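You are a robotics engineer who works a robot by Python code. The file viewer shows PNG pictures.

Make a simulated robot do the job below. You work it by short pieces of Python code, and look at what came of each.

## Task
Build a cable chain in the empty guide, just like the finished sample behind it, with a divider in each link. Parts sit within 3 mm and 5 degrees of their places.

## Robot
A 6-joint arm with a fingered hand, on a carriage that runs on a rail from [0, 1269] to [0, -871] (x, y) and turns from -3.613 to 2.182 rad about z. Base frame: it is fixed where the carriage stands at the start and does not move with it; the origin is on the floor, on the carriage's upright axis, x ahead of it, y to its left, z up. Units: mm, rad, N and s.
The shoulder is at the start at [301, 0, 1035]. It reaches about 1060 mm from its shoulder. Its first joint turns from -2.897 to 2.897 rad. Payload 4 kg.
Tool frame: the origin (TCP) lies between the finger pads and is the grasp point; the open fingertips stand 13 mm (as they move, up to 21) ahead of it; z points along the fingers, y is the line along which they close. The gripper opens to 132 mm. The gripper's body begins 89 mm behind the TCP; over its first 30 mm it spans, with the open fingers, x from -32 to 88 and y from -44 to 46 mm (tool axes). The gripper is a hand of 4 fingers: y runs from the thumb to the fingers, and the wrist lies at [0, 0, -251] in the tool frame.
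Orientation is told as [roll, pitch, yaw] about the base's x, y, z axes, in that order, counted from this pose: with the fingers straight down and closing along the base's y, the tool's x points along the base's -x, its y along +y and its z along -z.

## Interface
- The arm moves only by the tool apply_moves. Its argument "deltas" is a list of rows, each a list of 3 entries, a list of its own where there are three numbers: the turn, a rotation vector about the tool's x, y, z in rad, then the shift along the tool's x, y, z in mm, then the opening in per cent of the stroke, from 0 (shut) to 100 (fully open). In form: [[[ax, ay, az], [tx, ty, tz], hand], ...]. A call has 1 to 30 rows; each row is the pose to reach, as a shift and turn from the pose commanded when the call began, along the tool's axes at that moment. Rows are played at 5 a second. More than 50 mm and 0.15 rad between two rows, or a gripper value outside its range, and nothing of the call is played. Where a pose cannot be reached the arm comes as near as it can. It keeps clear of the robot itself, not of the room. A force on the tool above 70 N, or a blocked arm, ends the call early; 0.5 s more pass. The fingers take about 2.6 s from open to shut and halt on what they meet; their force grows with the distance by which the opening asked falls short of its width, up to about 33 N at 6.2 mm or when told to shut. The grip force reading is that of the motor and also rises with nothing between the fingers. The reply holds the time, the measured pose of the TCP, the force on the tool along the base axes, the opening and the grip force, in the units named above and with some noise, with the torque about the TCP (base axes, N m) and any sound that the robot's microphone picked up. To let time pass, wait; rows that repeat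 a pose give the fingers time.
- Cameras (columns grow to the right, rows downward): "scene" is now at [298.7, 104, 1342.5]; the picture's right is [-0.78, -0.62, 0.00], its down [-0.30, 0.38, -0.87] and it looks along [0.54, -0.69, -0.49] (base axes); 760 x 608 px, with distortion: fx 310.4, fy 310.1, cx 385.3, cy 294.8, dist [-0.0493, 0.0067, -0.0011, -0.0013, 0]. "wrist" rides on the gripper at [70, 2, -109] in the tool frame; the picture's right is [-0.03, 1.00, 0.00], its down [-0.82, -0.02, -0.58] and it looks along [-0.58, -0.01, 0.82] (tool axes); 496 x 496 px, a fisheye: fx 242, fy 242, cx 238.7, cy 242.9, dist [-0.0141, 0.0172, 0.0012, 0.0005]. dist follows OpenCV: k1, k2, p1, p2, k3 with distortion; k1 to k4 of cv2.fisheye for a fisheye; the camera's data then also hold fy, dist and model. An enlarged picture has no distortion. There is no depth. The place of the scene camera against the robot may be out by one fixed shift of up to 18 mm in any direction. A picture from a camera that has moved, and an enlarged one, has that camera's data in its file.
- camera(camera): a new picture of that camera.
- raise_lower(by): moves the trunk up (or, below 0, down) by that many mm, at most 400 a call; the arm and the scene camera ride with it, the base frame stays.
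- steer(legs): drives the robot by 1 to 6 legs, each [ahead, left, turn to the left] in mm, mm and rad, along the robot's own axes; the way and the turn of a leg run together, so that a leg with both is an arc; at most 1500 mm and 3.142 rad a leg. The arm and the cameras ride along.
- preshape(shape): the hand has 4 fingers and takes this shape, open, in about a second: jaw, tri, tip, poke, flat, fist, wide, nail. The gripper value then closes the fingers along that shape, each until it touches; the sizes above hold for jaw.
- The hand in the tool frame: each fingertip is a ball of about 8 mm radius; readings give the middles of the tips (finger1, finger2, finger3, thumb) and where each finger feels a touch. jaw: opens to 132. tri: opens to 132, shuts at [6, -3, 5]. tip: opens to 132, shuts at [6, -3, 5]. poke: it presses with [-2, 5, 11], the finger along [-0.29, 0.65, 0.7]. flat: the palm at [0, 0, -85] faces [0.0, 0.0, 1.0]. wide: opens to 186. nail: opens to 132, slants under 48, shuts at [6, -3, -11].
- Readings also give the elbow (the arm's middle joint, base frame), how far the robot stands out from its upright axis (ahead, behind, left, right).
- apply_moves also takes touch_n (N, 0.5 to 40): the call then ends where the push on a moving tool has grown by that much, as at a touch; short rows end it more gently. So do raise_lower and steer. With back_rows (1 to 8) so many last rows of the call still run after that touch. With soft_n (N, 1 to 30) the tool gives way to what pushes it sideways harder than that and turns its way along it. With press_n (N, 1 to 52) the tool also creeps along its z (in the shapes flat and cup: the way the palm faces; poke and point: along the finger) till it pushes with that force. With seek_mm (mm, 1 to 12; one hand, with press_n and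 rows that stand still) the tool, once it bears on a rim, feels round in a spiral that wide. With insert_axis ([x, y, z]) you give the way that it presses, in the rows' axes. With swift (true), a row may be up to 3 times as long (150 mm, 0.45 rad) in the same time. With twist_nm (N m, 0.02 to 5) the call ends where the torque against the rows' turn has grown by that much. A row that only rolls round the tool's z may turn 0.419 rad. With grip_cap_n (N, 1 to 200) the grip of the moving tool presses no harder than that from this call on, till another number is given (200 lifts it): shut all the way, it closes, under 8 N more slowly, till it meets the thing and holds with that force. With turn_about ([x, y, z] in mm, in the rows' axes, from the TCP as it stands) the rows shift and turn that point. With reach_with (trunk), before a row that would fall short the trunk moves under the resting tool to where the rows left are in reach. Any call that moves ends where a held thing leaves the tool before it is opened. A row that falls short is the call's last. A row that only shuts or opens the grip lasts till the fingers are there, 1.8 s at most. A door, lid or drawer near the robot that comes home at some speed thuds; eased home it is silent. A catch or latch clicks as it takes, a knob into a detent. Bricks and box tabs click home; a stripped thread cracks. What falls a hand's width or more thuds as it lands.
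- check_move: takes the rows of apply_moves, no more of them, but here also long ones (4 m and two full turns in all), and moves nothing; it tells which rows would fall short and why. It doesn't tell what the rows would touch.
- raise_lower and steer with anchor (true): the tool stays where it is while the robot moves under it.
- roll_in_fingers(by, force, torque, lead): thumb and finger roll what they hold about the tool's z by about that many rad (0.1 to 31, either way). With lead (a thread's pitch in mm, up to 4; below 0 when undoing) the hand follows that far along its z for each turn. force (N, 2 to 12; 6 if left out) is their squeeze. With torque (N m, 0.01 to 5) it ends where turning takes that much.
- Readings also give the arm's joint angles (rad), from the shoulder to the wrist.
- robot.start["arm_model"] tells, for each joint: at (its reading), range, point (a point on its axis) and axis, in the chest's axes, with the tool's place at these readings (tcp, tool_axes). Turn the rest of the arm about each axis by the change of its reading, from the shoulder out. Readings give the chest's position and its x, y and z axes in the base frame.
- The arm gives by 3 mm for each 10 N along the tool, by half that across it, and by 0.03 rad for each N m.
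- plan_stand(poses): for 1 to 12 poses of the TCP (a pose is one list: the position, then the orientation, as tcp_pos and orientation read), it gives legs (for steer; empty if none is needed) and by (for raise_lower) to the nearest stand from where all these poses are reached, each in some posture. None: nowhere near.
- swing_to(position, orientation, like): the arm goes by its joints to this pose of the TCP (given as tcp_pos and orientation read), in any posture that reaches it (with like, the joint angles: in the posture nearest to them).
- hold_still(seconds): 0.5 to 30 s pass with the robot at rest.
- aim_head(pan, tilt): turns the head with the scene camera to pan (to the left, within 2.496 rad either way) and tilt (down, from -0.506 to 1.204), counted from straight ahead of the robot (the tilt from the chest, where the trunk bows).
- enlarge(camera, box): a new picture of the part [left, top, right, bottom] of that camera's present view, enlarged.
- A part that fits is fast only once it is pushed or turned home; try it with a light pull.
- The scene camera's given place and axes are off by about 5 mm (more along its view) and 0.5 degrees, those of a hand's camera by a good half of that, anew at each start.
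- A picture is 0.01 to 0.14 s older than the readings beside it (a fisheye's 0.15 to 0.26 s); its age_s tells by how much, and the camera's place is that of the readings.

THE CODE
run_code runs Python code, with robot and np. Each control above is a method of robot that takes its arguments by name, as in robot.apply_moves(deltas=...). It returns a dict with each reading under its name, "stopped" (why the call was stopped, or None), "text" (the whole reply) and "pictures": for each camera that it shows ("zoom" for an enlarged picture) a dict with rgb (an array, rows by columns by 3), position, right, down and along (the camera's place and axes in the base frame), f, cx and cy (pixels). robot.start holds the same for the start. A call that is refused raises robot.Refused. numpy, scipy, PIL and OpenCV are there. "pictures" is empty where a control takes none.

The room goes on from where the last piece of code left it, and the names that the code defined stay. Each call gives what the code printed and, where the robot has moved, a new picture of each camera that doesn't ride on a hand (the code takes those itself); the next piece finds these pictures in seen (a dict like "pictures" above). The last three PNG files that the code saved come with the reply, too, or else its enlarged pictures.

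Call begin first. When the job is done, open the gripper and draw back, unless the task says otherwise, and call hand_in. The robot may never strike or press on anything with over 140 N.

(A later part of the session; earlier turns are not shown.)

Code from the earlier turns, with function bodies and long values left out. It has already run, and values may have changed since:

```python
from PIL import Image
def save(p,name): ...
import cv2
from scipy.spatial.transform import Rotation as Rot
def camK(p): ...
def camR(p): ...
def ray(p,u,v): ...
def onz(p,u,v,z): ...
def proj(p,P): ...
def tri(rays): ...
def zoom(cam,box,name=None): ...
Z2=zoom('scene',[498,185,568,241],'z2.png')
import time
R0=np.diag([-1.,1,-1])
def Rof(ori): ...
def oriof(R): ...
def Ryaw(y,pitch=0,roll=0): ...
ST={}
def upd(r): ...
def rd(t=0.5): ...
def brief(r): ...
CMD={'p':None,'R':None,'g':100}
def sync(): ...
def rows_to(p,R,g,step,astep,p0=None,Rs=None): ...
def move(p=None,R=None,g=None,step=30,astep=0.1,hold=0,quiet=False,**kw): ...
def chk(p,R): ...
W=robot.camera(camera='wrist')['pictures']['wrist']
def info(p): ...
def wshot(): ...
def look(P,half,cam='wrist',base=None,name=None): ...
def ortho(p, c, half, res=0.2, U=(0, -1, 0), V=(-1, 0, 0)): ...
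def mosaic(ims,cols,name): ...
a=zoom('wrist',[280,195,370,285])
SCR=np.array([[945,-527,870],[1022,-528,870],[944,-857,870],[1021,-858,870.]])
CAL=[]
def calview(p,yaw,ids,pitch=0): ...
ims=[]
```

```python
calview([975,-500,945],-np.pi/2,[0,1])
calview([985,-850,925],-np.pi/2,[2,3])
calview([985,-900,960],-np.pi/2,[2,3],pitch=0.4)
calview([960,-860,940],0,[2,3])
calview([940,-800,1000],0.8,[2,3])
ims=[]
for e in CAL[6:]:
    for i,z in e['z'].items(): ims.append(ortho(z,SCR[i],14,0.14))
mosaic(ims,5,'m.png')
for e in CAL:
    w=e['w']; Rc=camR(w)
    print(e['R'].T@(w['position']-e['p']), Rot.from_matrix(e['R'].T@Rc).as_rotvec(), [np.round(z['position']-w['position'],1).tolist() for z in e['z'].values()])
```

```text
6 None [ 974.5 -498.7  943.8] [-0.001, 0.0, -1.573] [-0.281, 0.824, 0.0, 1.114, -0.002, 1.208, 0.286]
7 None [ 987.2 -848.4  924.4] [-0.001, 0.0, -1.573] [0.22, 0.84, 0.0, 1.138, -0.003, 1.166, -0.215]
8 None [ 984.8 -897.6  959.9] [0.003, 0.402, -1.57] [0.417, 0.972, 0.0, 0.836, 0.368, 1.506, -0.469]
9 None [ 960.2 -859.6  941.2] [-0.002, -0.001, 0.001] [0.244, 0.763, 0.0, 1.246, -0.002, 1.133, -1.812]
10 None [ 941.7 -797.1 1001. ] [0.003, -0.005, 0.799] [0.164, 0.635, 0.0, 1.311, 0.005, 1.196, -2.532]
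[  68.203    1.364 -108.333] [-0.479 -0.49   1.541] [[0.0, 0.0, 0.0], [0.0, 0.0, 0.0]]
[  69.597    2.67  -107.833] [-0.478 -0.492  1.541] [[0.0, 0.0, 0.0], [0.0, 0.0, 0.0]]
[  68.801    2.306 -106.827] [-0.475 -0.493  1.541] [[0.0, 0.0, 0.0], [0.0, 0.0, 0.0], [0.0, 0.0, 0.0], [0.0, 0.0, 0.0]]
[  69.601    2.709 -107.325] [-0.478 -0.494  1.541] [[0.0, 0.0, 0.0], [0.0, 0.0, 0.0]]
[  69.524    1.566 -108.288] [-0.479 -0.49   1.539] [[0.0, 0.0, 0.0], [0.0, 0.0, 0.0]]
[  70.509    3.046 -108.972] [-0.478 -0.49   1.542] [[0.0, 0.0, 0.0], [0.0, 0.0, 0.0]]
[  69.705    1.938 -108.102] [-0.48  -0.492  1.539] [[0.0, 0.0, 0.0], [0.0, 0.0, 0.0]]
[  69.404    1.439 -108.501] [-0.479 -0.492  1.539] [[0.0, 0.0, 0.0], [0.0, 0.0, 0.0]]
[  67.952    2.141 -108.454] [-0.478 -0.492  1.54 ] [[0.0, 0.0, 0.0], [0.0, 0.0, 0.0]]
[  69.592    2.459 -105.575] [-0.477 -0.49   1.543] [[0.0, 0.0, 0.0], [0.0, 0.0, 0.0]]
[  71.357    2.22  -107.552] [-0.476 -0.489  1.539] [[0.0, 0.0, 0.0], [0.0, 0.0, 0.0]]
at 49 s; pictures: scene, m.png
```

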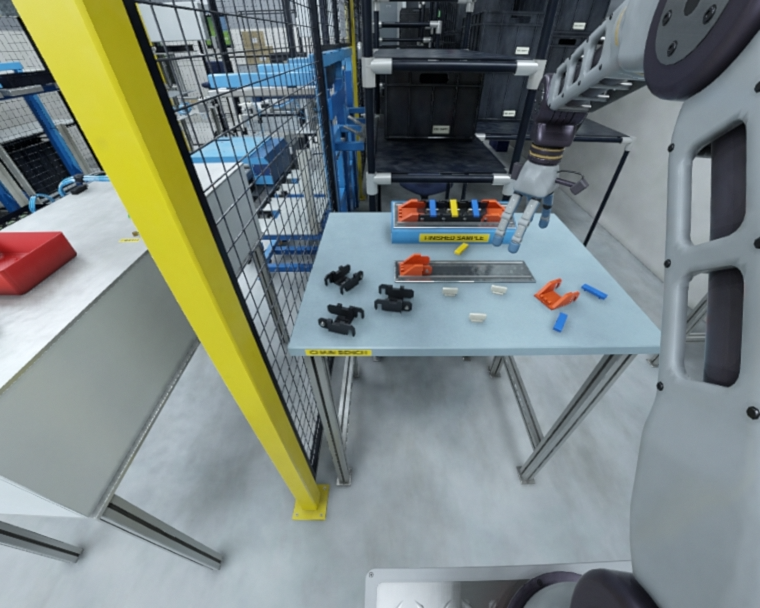

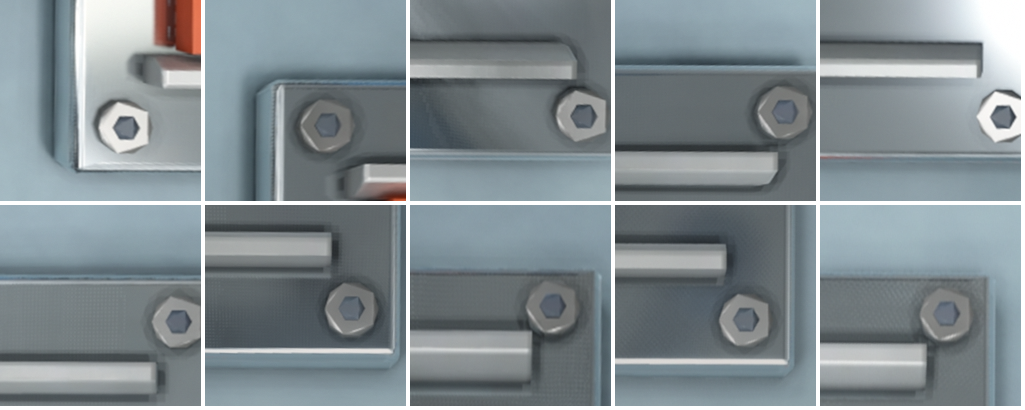

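```python
P=[];O=[];C=[];CR=[]
t0=time.time()
for i in range(8):
    r=robot.camera(camera='wrist'); w=r['pictures']['wrist']
    print(r.get('clock'),r.get('tcp_pos'),r.get('orientation'),w['position'],w['along'])
print(time.time()-t0)
print(r['text'])
t0=time.time()
for i in range(10):
    r=robot.hold_still(seconds=0.5)
    print(r.get('clock'),r.get('tcp_pos'),r.get('orientation'),r['joint angles'],r['robot x, y, heading'],r['chest position'])
print(time.time()-t0)
print(CMD['p'],oriof(CMD['R']))
```

```text
None None None [ 890.2 -847.3 1108.2] [ 0.414  0.407 -0.814]
None None None [ 890.2 -847.3 1108.2] [ 0.414  0.407 -0.814]
None None None [ 890.2 -847.3 1108.2] [ 0.414  0.407 -0.814]
None None None [ 890.2 -847.3 1108.2] [ 0.414  0.407 -0.814]
None None None [ 890.2 -847.3 1108.2] [ 0.414  0.407 -0.814]
None None None [ 890.2 -847.3 1108.2] [ 0.414  0.407 -0.814]
None None None [ 890.2 -847.3 1108.2] [ 0.414  0.407 -0.814]
None None None [ 890.2 -847.3 1108.2] [ 0.414  0.407 -0.814]
14.889395713806152
taken
49.9 [941.7, -797.1, 1001.0] [0.003, -0.005, 0.799] [0.164, 0.635, 0.0, 1.311, 0.005, 1.196, -2.532] [-3.3, -695.0, 0.006] [300.6, -694.6, 1034.3]
50.4 [941.7, -797.1, 1001.0] [0.003, -0.005, 0.799] [0.164, 0.635, 0.0, 1.311, 0.005, 1.196, -2.532] [-3.3, -695.0, 0.006] [300.6, -694.6, 1034.3]
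51.0 [941.7, -797.1, 1001.0] [0.003, -0.005, 0.799] [0.164, 0.635, 0.0, 1.311, 0.005, 1.196, -2.532] [-3.3, -695.0, 0.006] [300.6, -694.6, 1034.3]
51.5 [941.7, -797.1, 1001.0] [0.003, -0.005, 0.799] [0.164, 0.635, 0.0, 1.311, 0.005, 1.196, -2.532] [-3.3, -695.0, 0.006] [300.6, -694.6, 1034.3]
52.0 [941.7, -797.1, 1001.0] [0.003, -0.005, 0.799] [0.164, 0.635, 0.0, 1.311, 0.005, 1.196, -2.532] [-3.3, -695.0, 0.006] [300.6, -694.6, 1034.3]
52.5 [941.7, -797.1, 1001.0] [0.003, -0.005, 0.799] [0.164, 0.635, 0.0, 1.311, 0.005, 1.196, -2.532] [-3.3, -695.0, 0.006] [300.6, -694.6, 1034.3]
53.0 [941.7, -797.1, 1001.0] [0.003, -0.005, 0.799] [0.164, 0.635, 0.0, 1.311, 0.005, 1.196, -2.532] [-3.3, -695.0, 0.006] [300.6, -694.6, 1034.3]
53.5 [941.7, -797.1, 1001.0] [0.003, -0.005, 0.799] [0.164, 0.635, 0.0, 1.311, 0.005, 1.196, -2.532] [-3.3, -695.0, 0.006] [300.6, -694.6, 1034.3]
54.0 [941.7, -797.1, 1001.0] [0.003, -0.005, 0.799] [0.164, 0.635, 0.0, 1.311, 0.005, 1.196, -2.532] [-3.3, -695.0, 0.006] [300.6, -694.6, 1034.3]
54.5 [941.7, -797.1, 1001.0] [0.003, -0.005, 0.799] [0.164, 0.635, 0.0, 1.311, 0.005, 1.196, -2.532] [-3.3, -695.0, 0.006] [300.6, -694.6, 1034.3]
5.239876747131348
[ 940. -800. 1000.] [0.  0.  0.8]
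at 55 s; pictures: scene
```

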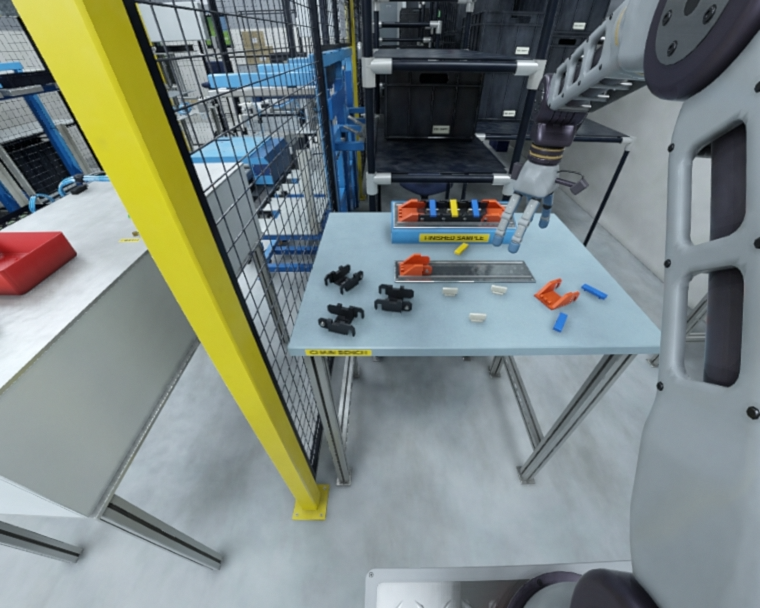

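```python
from scipy.optimize import least_squares
pix=[(108,95),(105,86),(94,104),(90,100),(129,120),(125,115),(173,128),(170,121),(170,115),(167,109),(151,141),(147,135),(115,150),(110,143),
     (127,128),(122,124),(172,117),(169,111),(183,116),(178,116),(146,103),(142,101),(131,114),(126,108)]
OBS=[];k=0;ims=[]
for j,e in enumerate(CAL):
    for i,z in e['z'].items():
        u,v=pix[k];k+=1
        P=SCR[i]+np.array([0,-1,0])*(u*0.14-14)+np.array([-1,0,0])*(v*0.14-14)
        for it in range(2):
            im=ortho(z,P,3,0.05).astype(float)
            s=(im[...,0]); yy,xx=np.mgrid[:s.shape[0],:s.shape[1]]; rr=np.hypot(xx-60,yy-60)*0.05
            ring=np.median(s[(rr>2.1)&(rr<2.6)]); core=np.median(s[rr<1])
            m=(s<(ring+core)/2)&(rr<2.3)
            dx=(xx[m].mean()-60)*0.05; dy=(yy[m].mean()-60)*0.05
            P=P+np.array([-dy,-dx,0])
        OBS.append((j,i,proj(z,P)[0],z))
        im=ortho(z,P,5,0.07); cv2.drawMarker(im,(71,71),(255,0,0),0,10); ims.append(im)
mosaic(ims,8,'m.png')
CMDP=[([900,-560,1000],0,0),([990,-530,1000],0,0),([980,-560,1000],-np.pi/2,0),([980,-780,1000],-np.pi/2,0),([960,-850,1000],-np.pi,0),([960,-530,1010],-np.pi,0),([975,-500,945],-np.pi/2,0),([985,-850,925],-np.pi/2,0),([985,-900,960],-np.pi/2,0.4),([960,-860,940],0,0),([940,-800,1000],0.8,0)]
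Tm=np.mean([e['R'].T@(e['w']['position']-e['p']) for e in CAL],0); Rm=Rot.from_matrix([e['R'].T@camR(e['w']) for e in CAL]).mean().as_matrix()
print(Tm)
def poses(mode):
    out=[]
    for e,c in zip(CAL,CMDP):
        if mode=='cam': out.append((np.array(e['w']['position']),camR(e['w'])))
        elif mode=='tcp': out.append((e['p']+e['R']@Tm,e['R']@Rm))
        else:
            R=Ryaw(c[1],c[2]); out.append((np.array(c[0])+R@Tm,R@Rm))
    return out
def resid(x,ps):
    pts=x[6:].reshape(-1,3); res=[]
    for j,i,uv,z in OBS:
        o,R=ps[j]; o=o+R@x[:3]; R=R@Rot.from_rotvec(x[3:6]).as_matrix()
        d=np.array([(uv[0]-z['cx'])/z['f'],(uv[1]-z['cy'])/z['f'],1]); d=R@d/np.linalg.norm(d)
        v=pts[i]-o; res+=list(v-d*(v@d))
    return np.array(res)
for mode in ['cam','tcp','cmd']:
    ps=poses(mode)
    s=least_squares(resid,np.r_[np.zeros(6),SCR.ravel()],args=(ps,))
    print(mode,'rms',np.sqrt(np.mean(s.fun**2)*1.5),s.x[:3],s.x[3:6]*1000);print(s.x[6:].reshape(-1,3))
    print(np.linalg.norm(s.fun.reshape(-1,3),axis=1))
    if mode=='cam': XC=s.x.copy(); print('sd',np.sqrt(np.diag(np.linalg.inv(s.jac.T@s.jac)))*np.sqrt(np.mean(s.fun**2)*1.5))
```

```text
[  69.477    2.169 -107.797]
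cam rms 0.41313196870366303 [ 0.701 -4.708  2.124] [  2.44   -2.802 -10.803]
[[ 941.348 -528.029  865.981]
 [1018.933 -527.879  865.741]
 [ 941.237 -864.181  864.95 ]
 [1019.201 -863.951  864.57 ]]
[0.914 1.108 0.824 0.857 0.158 0.185 0.167 0.156 0.418 0.421 0.517 0.466 0.351 0.436 0.429 0.736 0.842 0.788 0.424 0.564 0.545 0.683 0.235 0.287]
sd [0.683 0.733 0.975 0.002 0.002 0.002 0.206 0.204 1.048 0.272 0.213 1.067 0.198 0.226 0.915 0.243 0.245 0.927]
tcp rms 0.36497484721250834 [ 1.12  -1.052 -3.258] [ 6.662 -4.229 -9.08 ]
[[ 940.746 -527.524  868.879]
 [1019.301 -527.486  868.671]
 [ 941.726 -863.829  869.837]
 [1020.076 -863.732  869.85 ]]
[0.305 0.336 0.421 0.494 0.578 1.008 0.302 0.025 0.301 0.472 0.399 0.48  0.272 0.358 0.351 0.347 0.574 0.269 0.753 0.913 0.451 0.362 0.707 0.734]
cmd rms 0.5337442436198246 [-2.41  -4.045 -0.749] [ 0.934  8.83  -5.192]
[[ 940.475 -528.8    867.626]
 [1018.352 -528.651  868.235]
 [ 940.042 -865.348  867.593]
 [1017.945 -865.187  867.786]]
[0.702 0.793 1.336 1.106 0.929 1.061 0.078 0.372 0.666 0.649 0.74  0.574 0.778 0.726 0.553 0.579 0.607 0.772 0.575 0.496 0.357 0.353 1.098 0.947]
at 55 s; pictures: m.png
```

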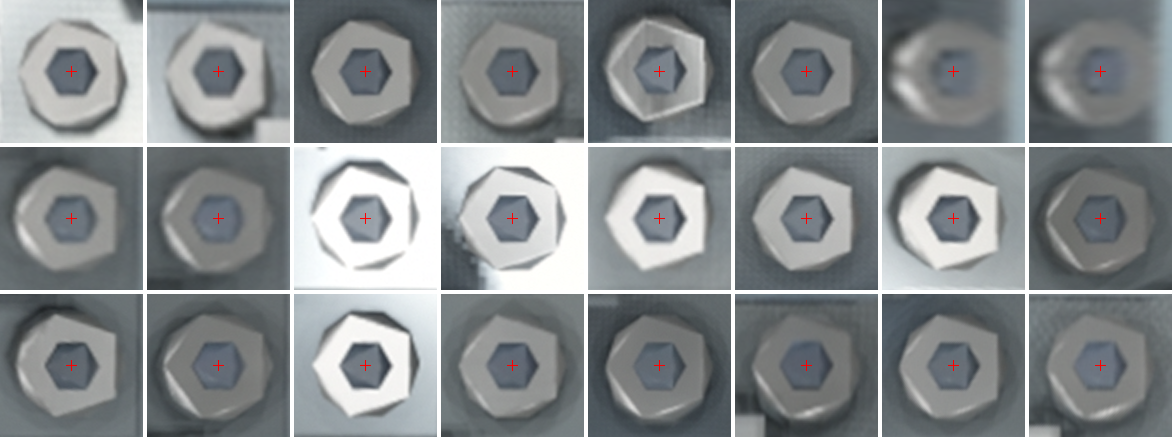

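```python
def avgpose(w,p,R):
    o=(np.array(w['position'])+p+R@Tm)/2
    Rc=Rot.from_matrix([camR(w),R@Rm]).mean().as_matrix()
    return o,Rc
def poses2(): return [avgpose(e['w'],e['p'],e['R']) for e in CAL]
s=least_squares(resid,np.r_[np.zeros(6),SCR.ravel()],args=(poses2(),)); XC=s.x.copy(); print(XC,np.sqrt(np.mean(s.fun**2)*1.5))
SCR=XC[6:].reshape(-1,3).copy()
def corr(z,w=None,p=None,R=None):
    q=dict(z); o,Rc=avgpose(z,z['tcp'] if p is None else p,z['Rt'] if R is None else R)
    o=o+Rc@XC[:3]; Rc=Rc@Rot.from_rotvec(XC[3:6]).as_matrix()
    q['position']=o;q['right'],q['down'],q['along']=Rc.T; return q
def findhex(q,P,search=3):
    im=ortho(q,P,search+4,0.1)[...,0].astype(np.float32)
    yy,xx=np.mgrid[-30:31,-30:31]; rr=np.hypot(xx,yy)*0.1
    T=np.where(rr<1.6,-1/np.sum(rr<1.6),np.where((rr>1.9)&(rr<2.9),1/np.sum((rr>1.9)&(rr<2.9)),0)).astype(np.float32)
    c=cv2.matchTemplate(im,T-T.mean(),cv2.TM_CCOEFF_NORMED); _,sc,_,l=cv2.minMaxLoc(c)
    P=np.array(P,float)+np.array([-((l[1]+30)*0.1-search-4),-((l[0]+30)*0.1-search-4),0])
    for it in range(2):
        s=ortho(q,P,3,0.05)[...,0].astype(float); yy,xx=np.mgrid[:s.shape[0],:s.shape[1]]; rr=np.hypot(xx-60,yy-60)*0.05
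        ring=np.median(s[(rr>2.1)&(rr<2.6)]); core=np.median(s[rr<1])
        m=(s<(ring+core)/2)&(rr<2.3)
        if m.sum()<50: return None,0
        P=P+np.array([-(yy[m].mean()-60)*0.05,-(xx[m].mean()-60)*0.05,0])
    return P,sc
def calv2(p,R,ids):
    r=move(p,R,hold=3,quiet=True); w=wshot()
    e={'w':w,'p':ST['p'].copy(),'R':ST['R'].copy(),'z':{}}
    for i in ids:
        z=look(SCR[i],22); q=corr(z); P,sc=findhex(q,SCR[i],4)
        print(len(CAL),i,r['stopped'],None if P is None else P-SCR[i],round(sc,2))
        if P is not None and sc>0.55:
            OBS.append((len(CAL),i,proj(q,P)[0],z)); im=ortho(q,P,5,0.07); cv2.drawMarker(im,(71,71),(255,0,0),0,10); ims.append(im)
    CAL.append(e)
def Rt(yaw,tilt=0,side=0):
    # tilt>0: the camera's view comes nearer to straight down
    return Rot.from_euler('z',yaw).as_matrix()@Rot.from_euler('y',tilt).as_matrix()@Rot.from_euler('x',side).as_matrix()@R0
ims=[]
calv2([930,-860,950],Rt(0,-0.45),[2,3])
calv2([900,-860,960],Rt(0,0.45),[2,3])
calv2([980,-840,950],Rt(-np.pi/2,-0.4),[2,3])
calv2([980,-860,960],Rt(-np.pi/2,0,-0.45),[2,3])
calv2([950,-860,970],Rt(-np.pi,0.5),[2,3])
calv2([950,-860,970],Rt(-np.pi,0,0.4),[2,3])
calv2([950,-700,1010],Rt(-np.pi/2,0),[])
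calv2([980,-520,990],Rt(-np.pi/2,0.45),[0,1])
calv2([980,-510,970],Rt(-np.pi/2,0,-0.4),[0,1])
mosaic(ims,8,'m.png')
s=least_squares(resid,XC,args=(poses2(),)); print(s.x,np.sqrt(np.mean(s.fun**2)*1.5))
print('sd',np.sqrt(np.diag(np.linalg.inv(s.jac.T@s.jac)))*np.sqrt(np.mean(s.fun**2)*1.5))
print(np.linalg.norm(s.fun.reshape(-1,3),axis=1))
```

```text
[   0.915   -2.881   -0.567    0.005   -0.004   -0.01   941.048 -527.776  867.425 1019.119 -527.682  867.199  941.483 -864.003  867.388 1019.641
 -863.84   867.204] 0.29867471792252376
11 2 None [-0.825  0.478  0.   ] 0.57
11 3 None [ 1.204 -3.772  0.   ] 0.51
12 2 None [0.444 0.314 0.   ] 0.52
12 3 None [0.567 0.422 0.   ] 0.74
13 2 None [-0.044  0.23   0.   ] 0.65
13 3 None [ 3.672 -2.23   0.   ] 0.49
14 2 None [-0.299  0.687  0.   ] 0.84
14 3 None [-0.965  0.747  0.   ] 0.76
15 2 None [-0.153 -0.813  0.   ] 0.78
15 3 None [-0.186 -0.699  0.   ] 0.75
16 2 None [-0.6  -0.64  0.  ] 0.87
16 3 None [-0.604 -0.857  0.   ] 0.82
18 0 None [ 0.531 -1.17   0.   ] 0.75
18 1 None [ 0.728 -0.951  0.   ] 0.65
19 0 None [ 1.107 -0.388  0.   ] 0.88
19 1 None [ 0.888 -0.311  0.   ] 0.77
[  -0.31    -2.992   -0.183    0.004   -0.      -0.006  941.187 -527.984  867.412 1019.099 -528.01   867.434  941.195 -863.999  867.121 1019.179
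 -864.021  867.401] 0.3827875286440318
sd [0.469 0.348 0.344 0.001 0.002 0.001 0.166 0.17  0.504 0.208 0.179 0.539 0.131 0.14  0.329 0.176 0.164 0.406]
[0.548 0.631 0.731 0.786 0.329 0.432 0.076 0.253 0.324 0.5   0.409 0.499 0.331 0.223 0.618 0.889 0.522 0.312 0.499 0.608 0.373 0.402 0.511 0.543
 0.237 0.586 0.079 0.629 1.079 0.418 0.394 0.518 0.586 0.755 0.735 0.648 0.491]
at 80 s; pictures: scene, m.png
```

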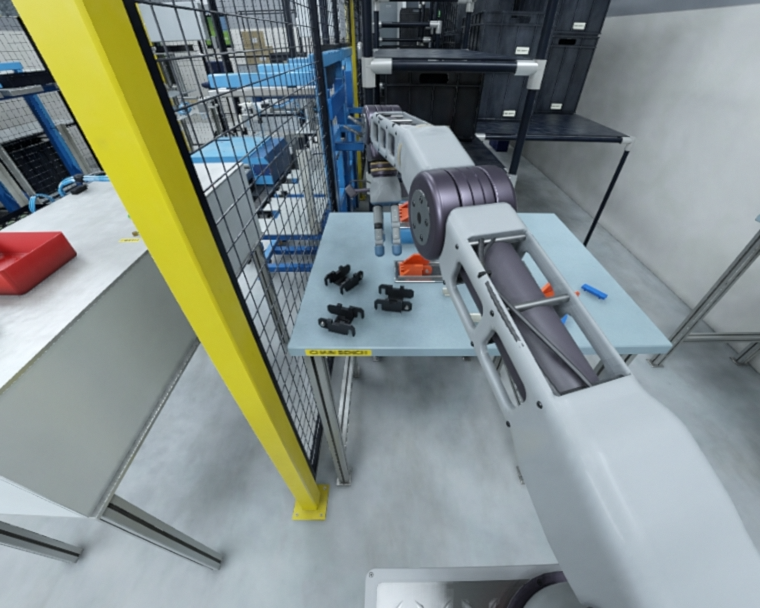

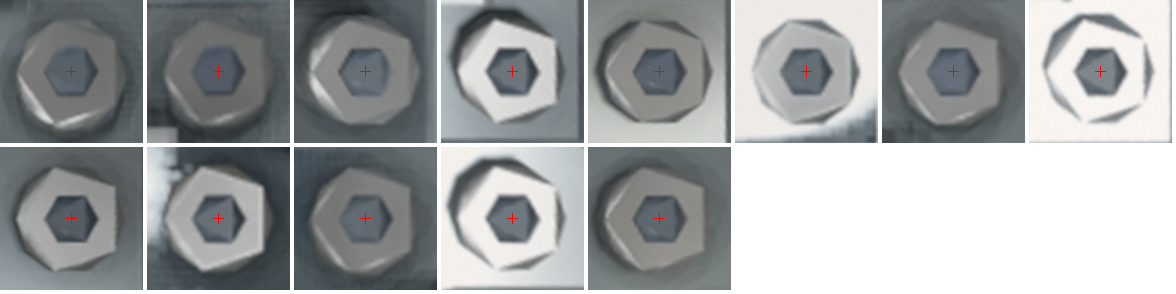

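```python
XC=s.x.copy(); SCR=XC[6:].reshape(-1,3).copy()
def view(p,R,targets,**kw):
    r=move(p,R,hold=3,quiet=True,**kw)
    if r['stopped']: brief(r)
    wshot()
    return [corr(look(P,h)) for P,h in targets]
def big(q,name,s=2,gain=1.0,gamma=1.0):
    im=np.asarray(q['rgb']).astype(np.float32)/255
    im=np.clip((im*gain)**gamma,0,1)
    im=cv2.resize((im*255).astype(np.uint8),None,fx=s,fy=s,interpolation=cv2.INTER_CUBIC)
    if name: Image.fromarray(im).save(name)
    return im
def gridded(p,c,half,res=0.1,U=(0,-1,0),V=(-1,0,0),gamma=1.0,tick=10,lines=True):
    im=ortho(p,c,half,res,U,V); im=(255*(im/255.)**gamma).astype(np.uint8).copy()
    hu,hv=(half,half) if np.isscalar(half) else half
    ov=im.copy()
    for a in np.arange(-200,201,tick):
        if abs(a)<=hu:
            x=int(round((a+hu)/res)); cv2.line(ov,(x,0),(x,im.shape[0] if lines else 8),(0,255,0),1)
        if abs(a)<=hv:
            y=int(round((a+hv)/res)); cv2.line(ov,(0,y),(im.shape[1] if lines else 8,y),(0,255,0),1)
    im=cv2.addWeighted(im,0.7,ov,0.3,0)
    for a in np.arange(-200,201,tick):
        if abs(a)<hu: cv2.putText(im,str(a),(int((a+hu)/res)+2,12),0,0.4,(255,255,0),1)
        if abs(a)<hv: cv2.putText(im,str(a),(2,int((a+hv)/res)-2),0,0.4,(255,255,0),1)
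    return im
BRK=np.array([980,-575,880.]); LB=np.array([850,-520,878.])
V={}
V['b_top'],=view([980,-640,980],Rt(-np.pi/2),[(BRK,60)])
V['b_front'],V['B_top0']=view([920,-560,950],Rt(0,0),[(BRK,60),(LB,65)])
V['B_front'],=view([800,-520,950],Rt(0,0),[(LB,65)])
V['B_left'],=view([850,-470,950],Rt(-np.pi/2,0),[(LB,60)])
V['B_top'],=view([850,-590,960],Rt(-np.pi/2,0),[(LB,60)])
mosaic([big(V[k],None,1.4,gamma=0.8) for k in ['b_top','b_front']],2,'m.png')
mosaic([big(V[k],None,1.4,gamma=0.55) for k in ['B_top0','B_front','B_left','B_top']],2,'m2.png')
```

```text
at 93 s; pictures: scene, m.png, m2.png
```

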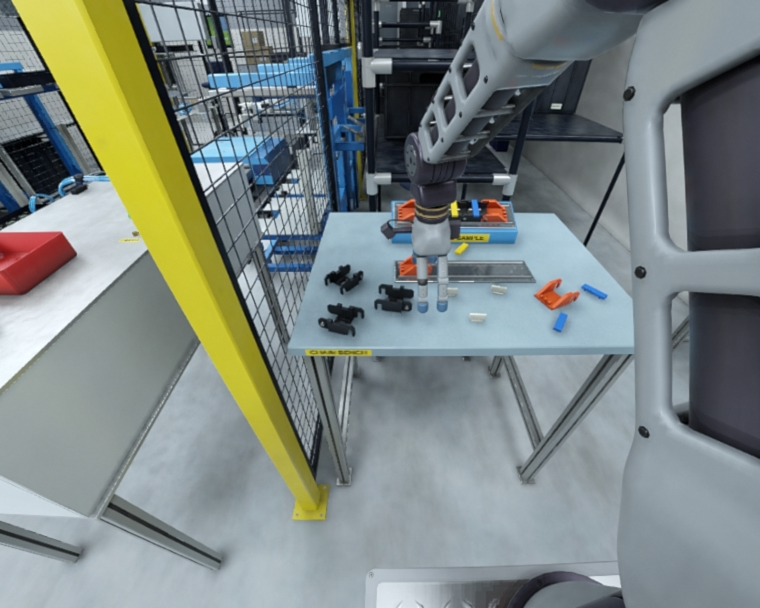

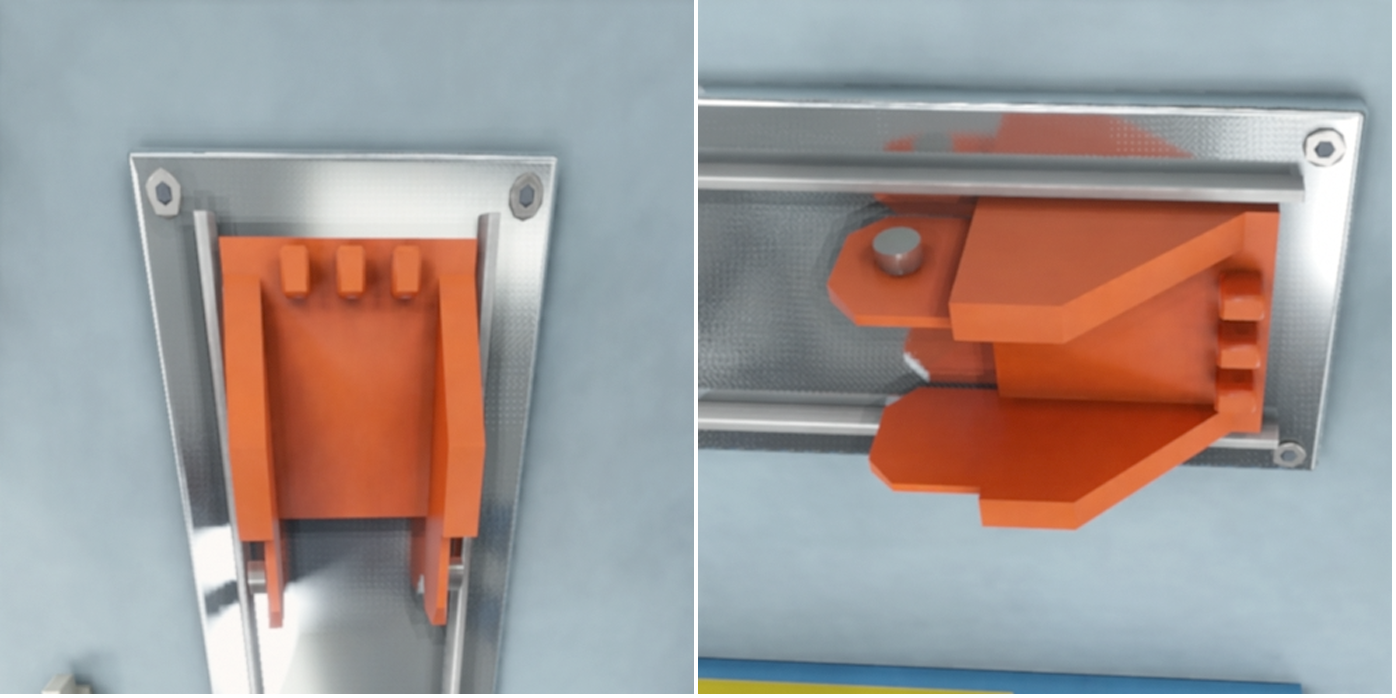

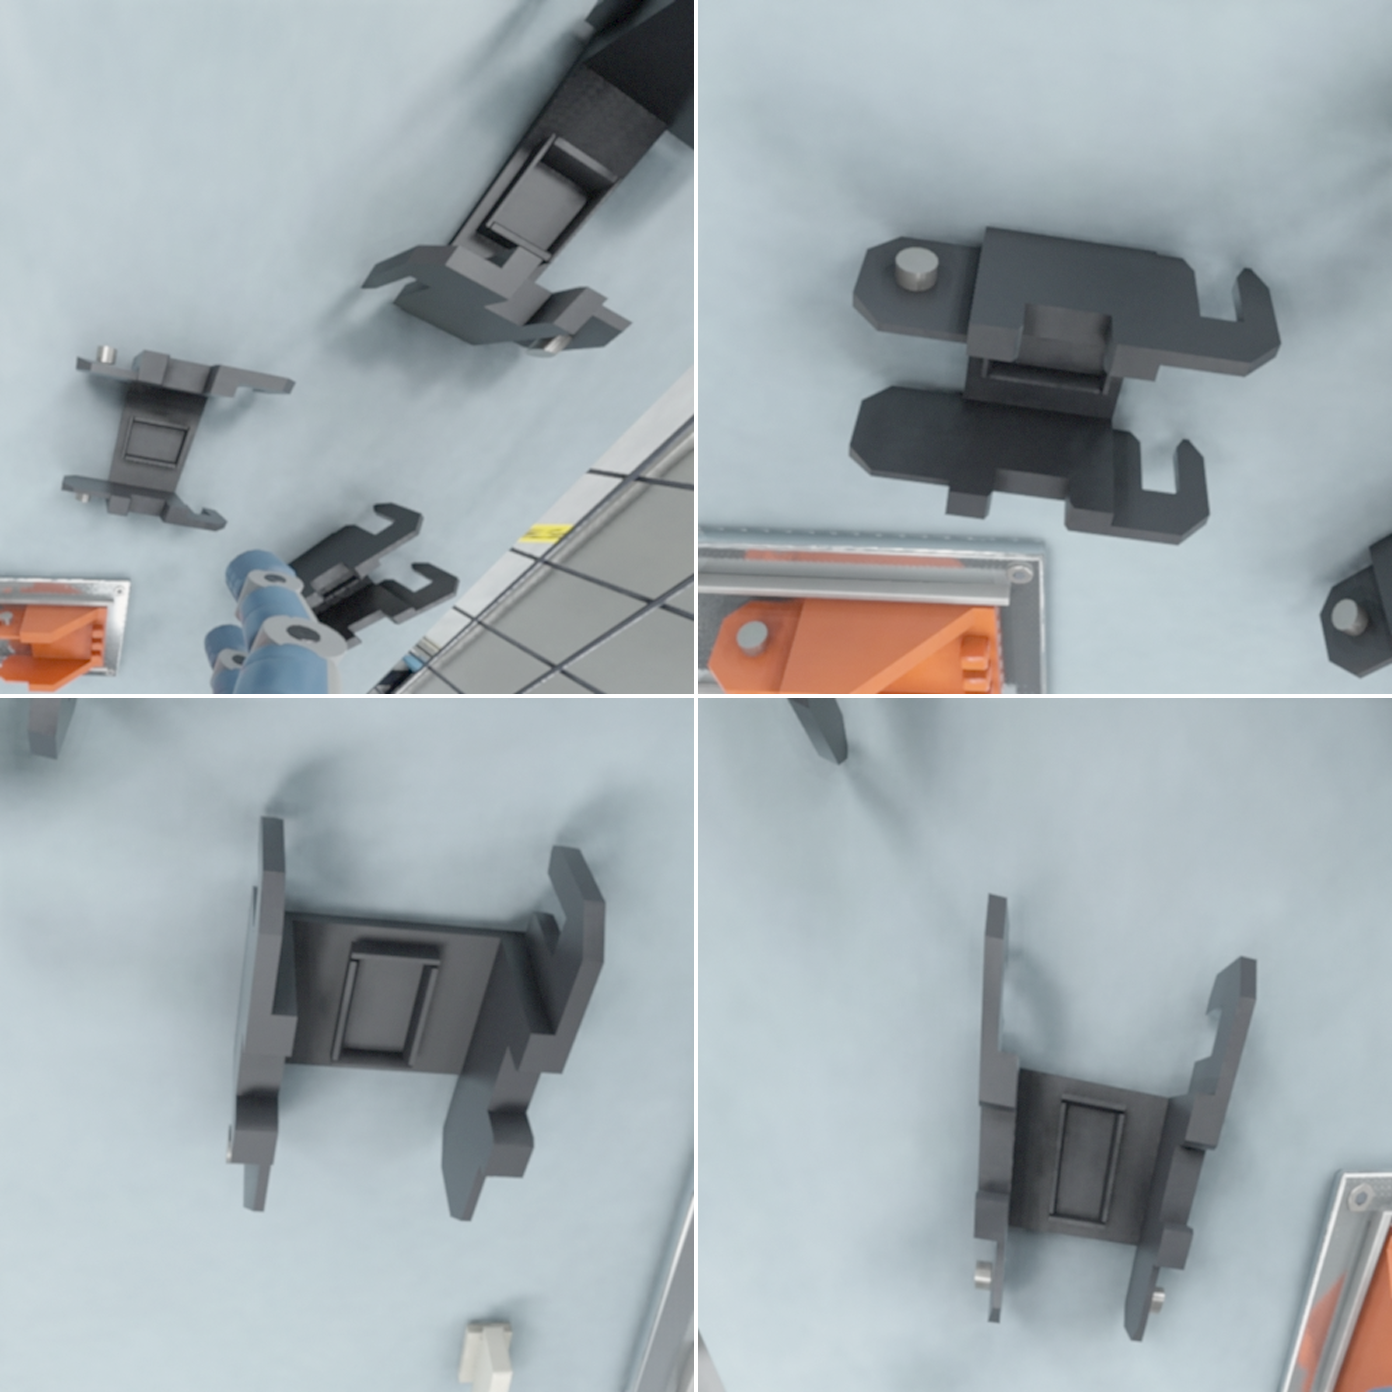

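```python
def mr(q,u,v,s=1.4,t=698):
    u=u%t;v=v%t
    return ray(q,(u+0.5)/s-0.5,(v+0.5)/s-0.5)
def T(name,*obs,s=1.4,t=698):
    P,e=tri([mr(V[k],u,v,s,t) for k,u,v in obs]); print(name,P,e); return P
T('near outer',('b_top',239,541),('b_front',951,303))
T('near inner',('b_top',273,541),('b_front',953,336))
T('far inner',('b_top',444,537),('b_front',980,500))
T('far outer',('b_top',478,536),('b_front',983,526))
T('pin',('b_top',250,577),('b_front',897,244))
T('floor corner near',('b_top',219,238),('b_front',1279,211))
T('floor corner far',('b_top',476,239),('b_front',1260,432))
T('rail near end top in',('b_top',209,211),('b_front',1303,190))
T('plate corner',('b_top',131,154),('b_front',1362,114))
print('link B')
a=T('near post outer -y',('B_front',969,325),('B_left',231,1162),('B_top',975,1238))
b=T('near post inner -y',('B_front',969,354),('B_left',271,1164),('B_top',1005,1241))
c=T('far post inner -y',('B_front',948,491),('B_left',483,1175),('B_top',1157,1266))
d=T('far post outer -y',('B_front',947,513),('B_left',523,1177),('B_top',1185,1269))
e=T('near notch +y outer',('B_front',1113,346),('B_left',244,1053),('B_top',980,1101))
f=T('near block +y inner',('B_front',1157,380),('B_left',297,1016),('B_top',1019,1058))
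g=T('far notch +y outer',('B_front',1066,528),('B_left',563,1073),('B_top',1216,1149))
h=T('near hook top chamfer outer',('B_front',1247,360),('B_left',256,941),('B_top',985,936))
i=T('far hook top chamfer outer',('B_front',1179,544),('B_left',603,962),('B_top',1254,999))
j=T('pin',('B_front',917,264),('B_top',975,1275))
```

```text
near outer [ 951.8   -588.626  897.572] [0.44, 0.44]
near inner [ 959.603 -589.142  896.739] [0.23, 0.23]
far inner [ 999.959 -588.701  897.53 ] [0.37, 0.37]
far outer [1008.172 -588.867  897.061] [0.22, 0.22]
pin [ 951.87  -600.456  882.404] [0.17, 0.17]
floor corner near [ 951.725 -535.069  870.344] [0.09, 0.09]
floor corner far [1007.5   -535.114  870.849] [0.19, 0.19]
rail near end top in [ 949.81  -530.624  866.474] [0.07, 0.07]
plate corner [ 934.876 -521.997  865.243] [0.04, 0.04]
link B
near post outer -y [ 828.666 -532.383  892.091] [0.15, 0.45, 0.48]
near post inner -y [ 835.982 -533.039  892.204] [0.48, 0.54, 0.68]
far post inner -y [ 875.805 -539.619  891.997] [0.33, 0.43, 0.55]
far post outer -y [ 883.43  -540.462  892.075] [0.5, 0.4, 0.55]
near notch +y outer [ 832.765 -505.943  891.976] [0.15, 0.48, 0.46]
near block +y inner [ 841.698 -498.228  891.679] [0.81, 0.4, 0.75]
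far notch +y outer [ 887.702 -514.504  891.358] [0.41, 0.13, 0.34]
near hook top chamfer outer [ 835.928 -481.819  892.321] [0.76, 0.76, 0.89]
far hook top chamfer outer [ 890.785 -489.579  892.171] [0.42, 0.18, 0.35]
pin [ 826.63  -544.118  876.94 ] [0.25, 0.25]
at 93 s; pictures: none, as the robot has not moved
```

```python
th=np.radians(-8.3)
def axes(th): # th=0: hooks toward +y. returns e_across(+x), e_along (toward hooks, +y)
    return np.array([np.cos(th),np.sin(th),0]),np.array([-np.sin(th),np.cos(th),0])
ex,ey=axes(th)
cB=(a+b+c+d)/4; print(cB)
c0=cB.copy(); c0[2]=860
im1=gridded(V['B_front'],c0-28*ex+20*ey+[0,0,15],(52,22),0.08,U=-ey,V=(0,0,-1),gamma=0.55,tick=5)
im2=gridded(V['b_front'],[952,-580,880],(52,22),0.08,V=(0,0,-1),gamma=0.8,tick=5)
mosaic([im1,im2],1,'m.png')
im1=gridded(V['B_top'],c0+20*ey+[0,0,32],(52,35),0.1,U=-ey,V=-ex,gamma=0.55,tick=5)
im2=gridded(V['B_top'],c0+20*ey+[0,0,8],(52,35),0.1,U=-ey,V=-ex,gamma=0.55,tick=5)
mosaic([im1,im2],1,'m2.png')
T('pocket',('B_left',353,943),('B_top',1062,1096))
T('pocket',('B_left',440,947),('B_top',1127,1105))
T('pocket',('B_left',332,1059),('B_top',1049,1219))
T('pocket',('B_left',417,1064),('B_top',1108,1227))
T('floor',('B_left',499,938),('B_top',1169,1098))
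T('floor',('B_left',459,1073),('B_top',1140,1246))
```

```text
[ 855.971 -536.376  892.091]
pocket [ 852.754 -504.149  864.448] [0.17, 0.17]
pocket [ 869.754 -506.064  864.341] [0.54, 0.54]
pocket [ 848.507 -531.967  866.077] [0.29, 0.29]
pocket [ 866.003 -534.229  866.35 ] [0.31, 0.31]
floor [ 880.977 -504.664  864.167] [0.52, 0.52]
floor [ 876.021 -539.878  863.786] [0.84, 0.84]
at 93 s; pictures: m.png, m2.png
```

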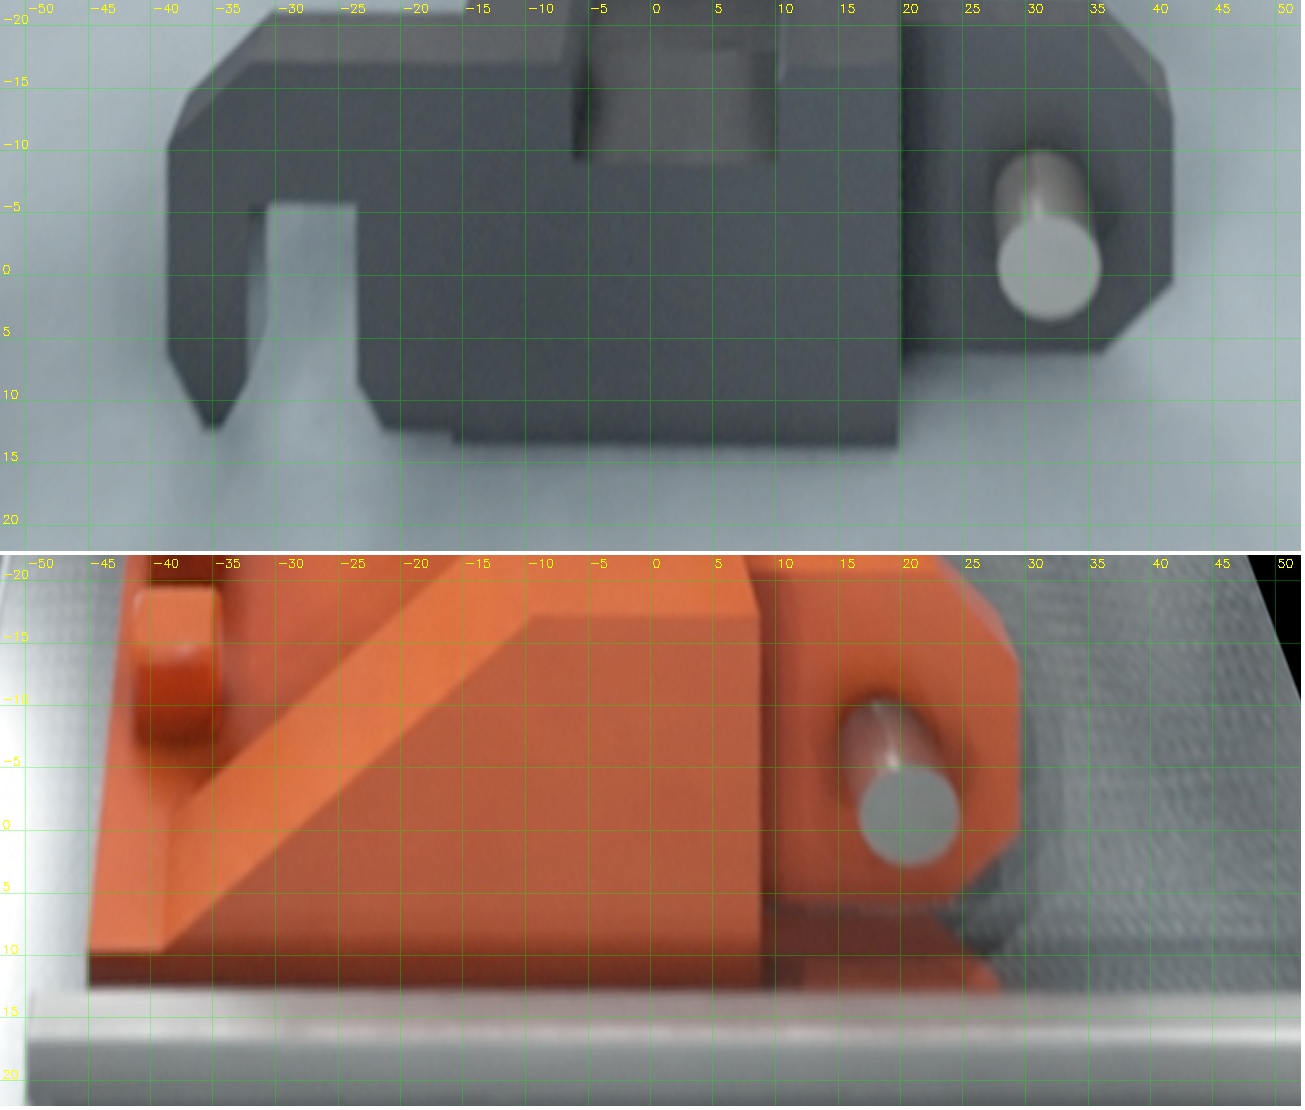

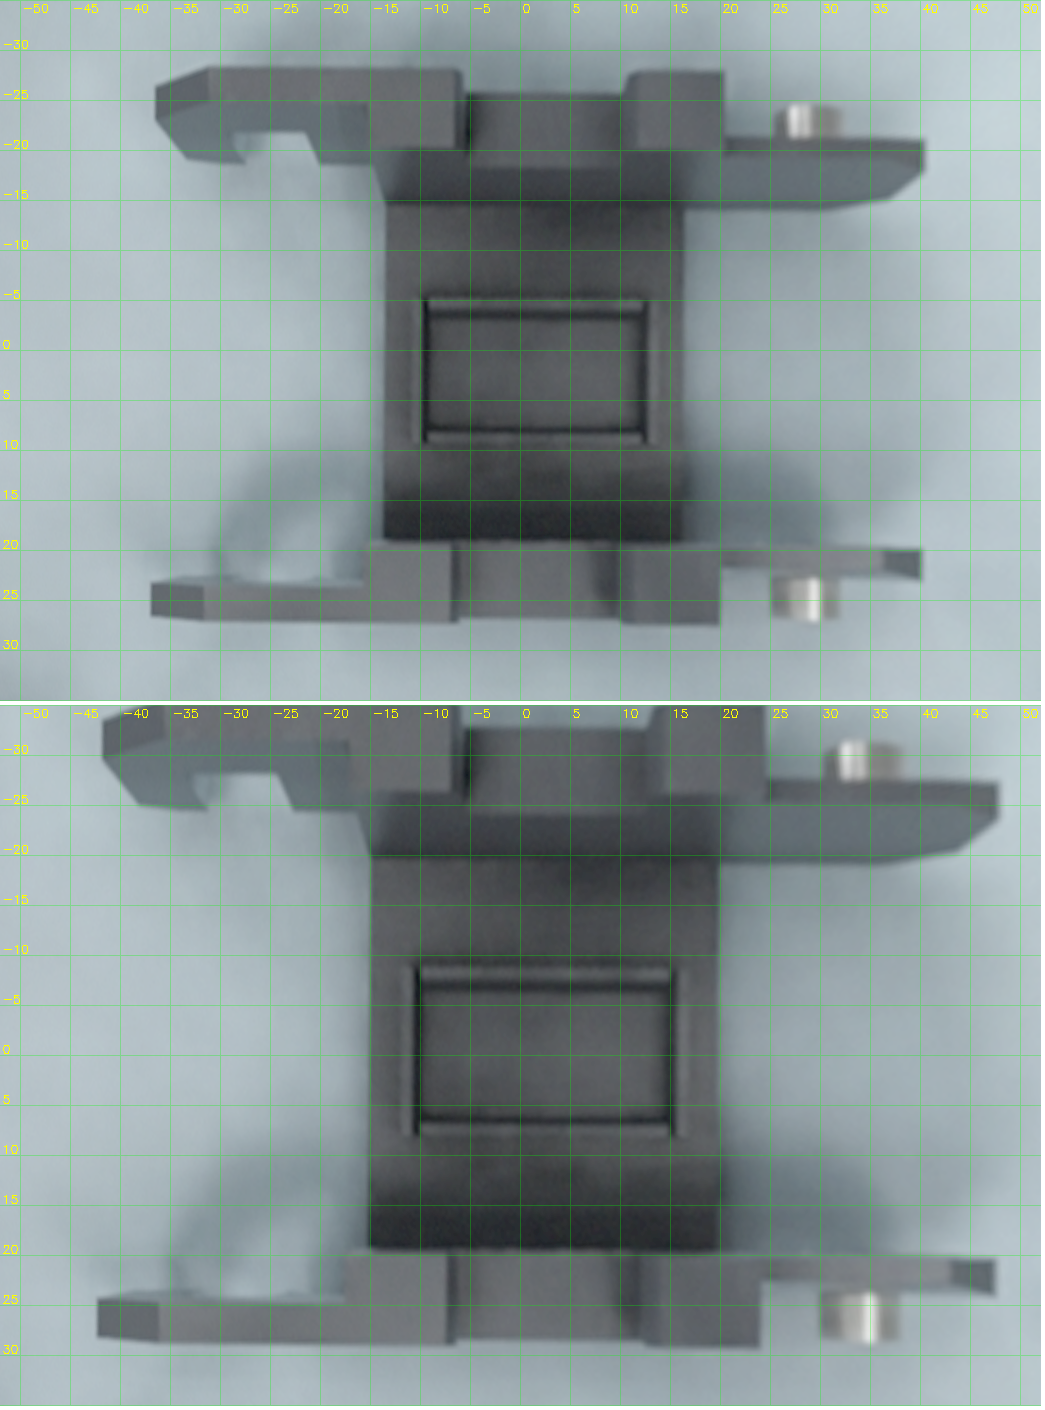

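```python
D3=np.array([795,-697,870.]); B2=np.array([785,-870,865.]); EN=np.array([868,-895,875.])
V['D_top'],=view([860,-697,930],Rt(0,0),[(D3,28)])
V['D_front'],=view([740,-697,910],Rt(0,-0.2),[(D3,28)])
V['D_left'],=view([795,-650,915],Rt(-np.pi/2,-0.2),[(D3,28)])
mosaic([big(V[k],None,1.4) for k in ['D_top','D_front','D_left']],2,'m.png')
V['R_left'],=view([790,-820,930],Rt(-np.pi/2+0.3,-0.3),[(B2,36)])
V['R_top'],=view([785,-935,950],Rt(-np.pi/2,0),[(B2,36)])
V['R_front'],=view([740,-900,930],Rt(0.5,-0.2),[(B2,36)])
mosaic([big(V[k],None,1.4) for k in ['R_left','R_top','R_front']],2,'m2.png')
```

```text
at 111 s; pictures: scene, m.png, m2.png
```

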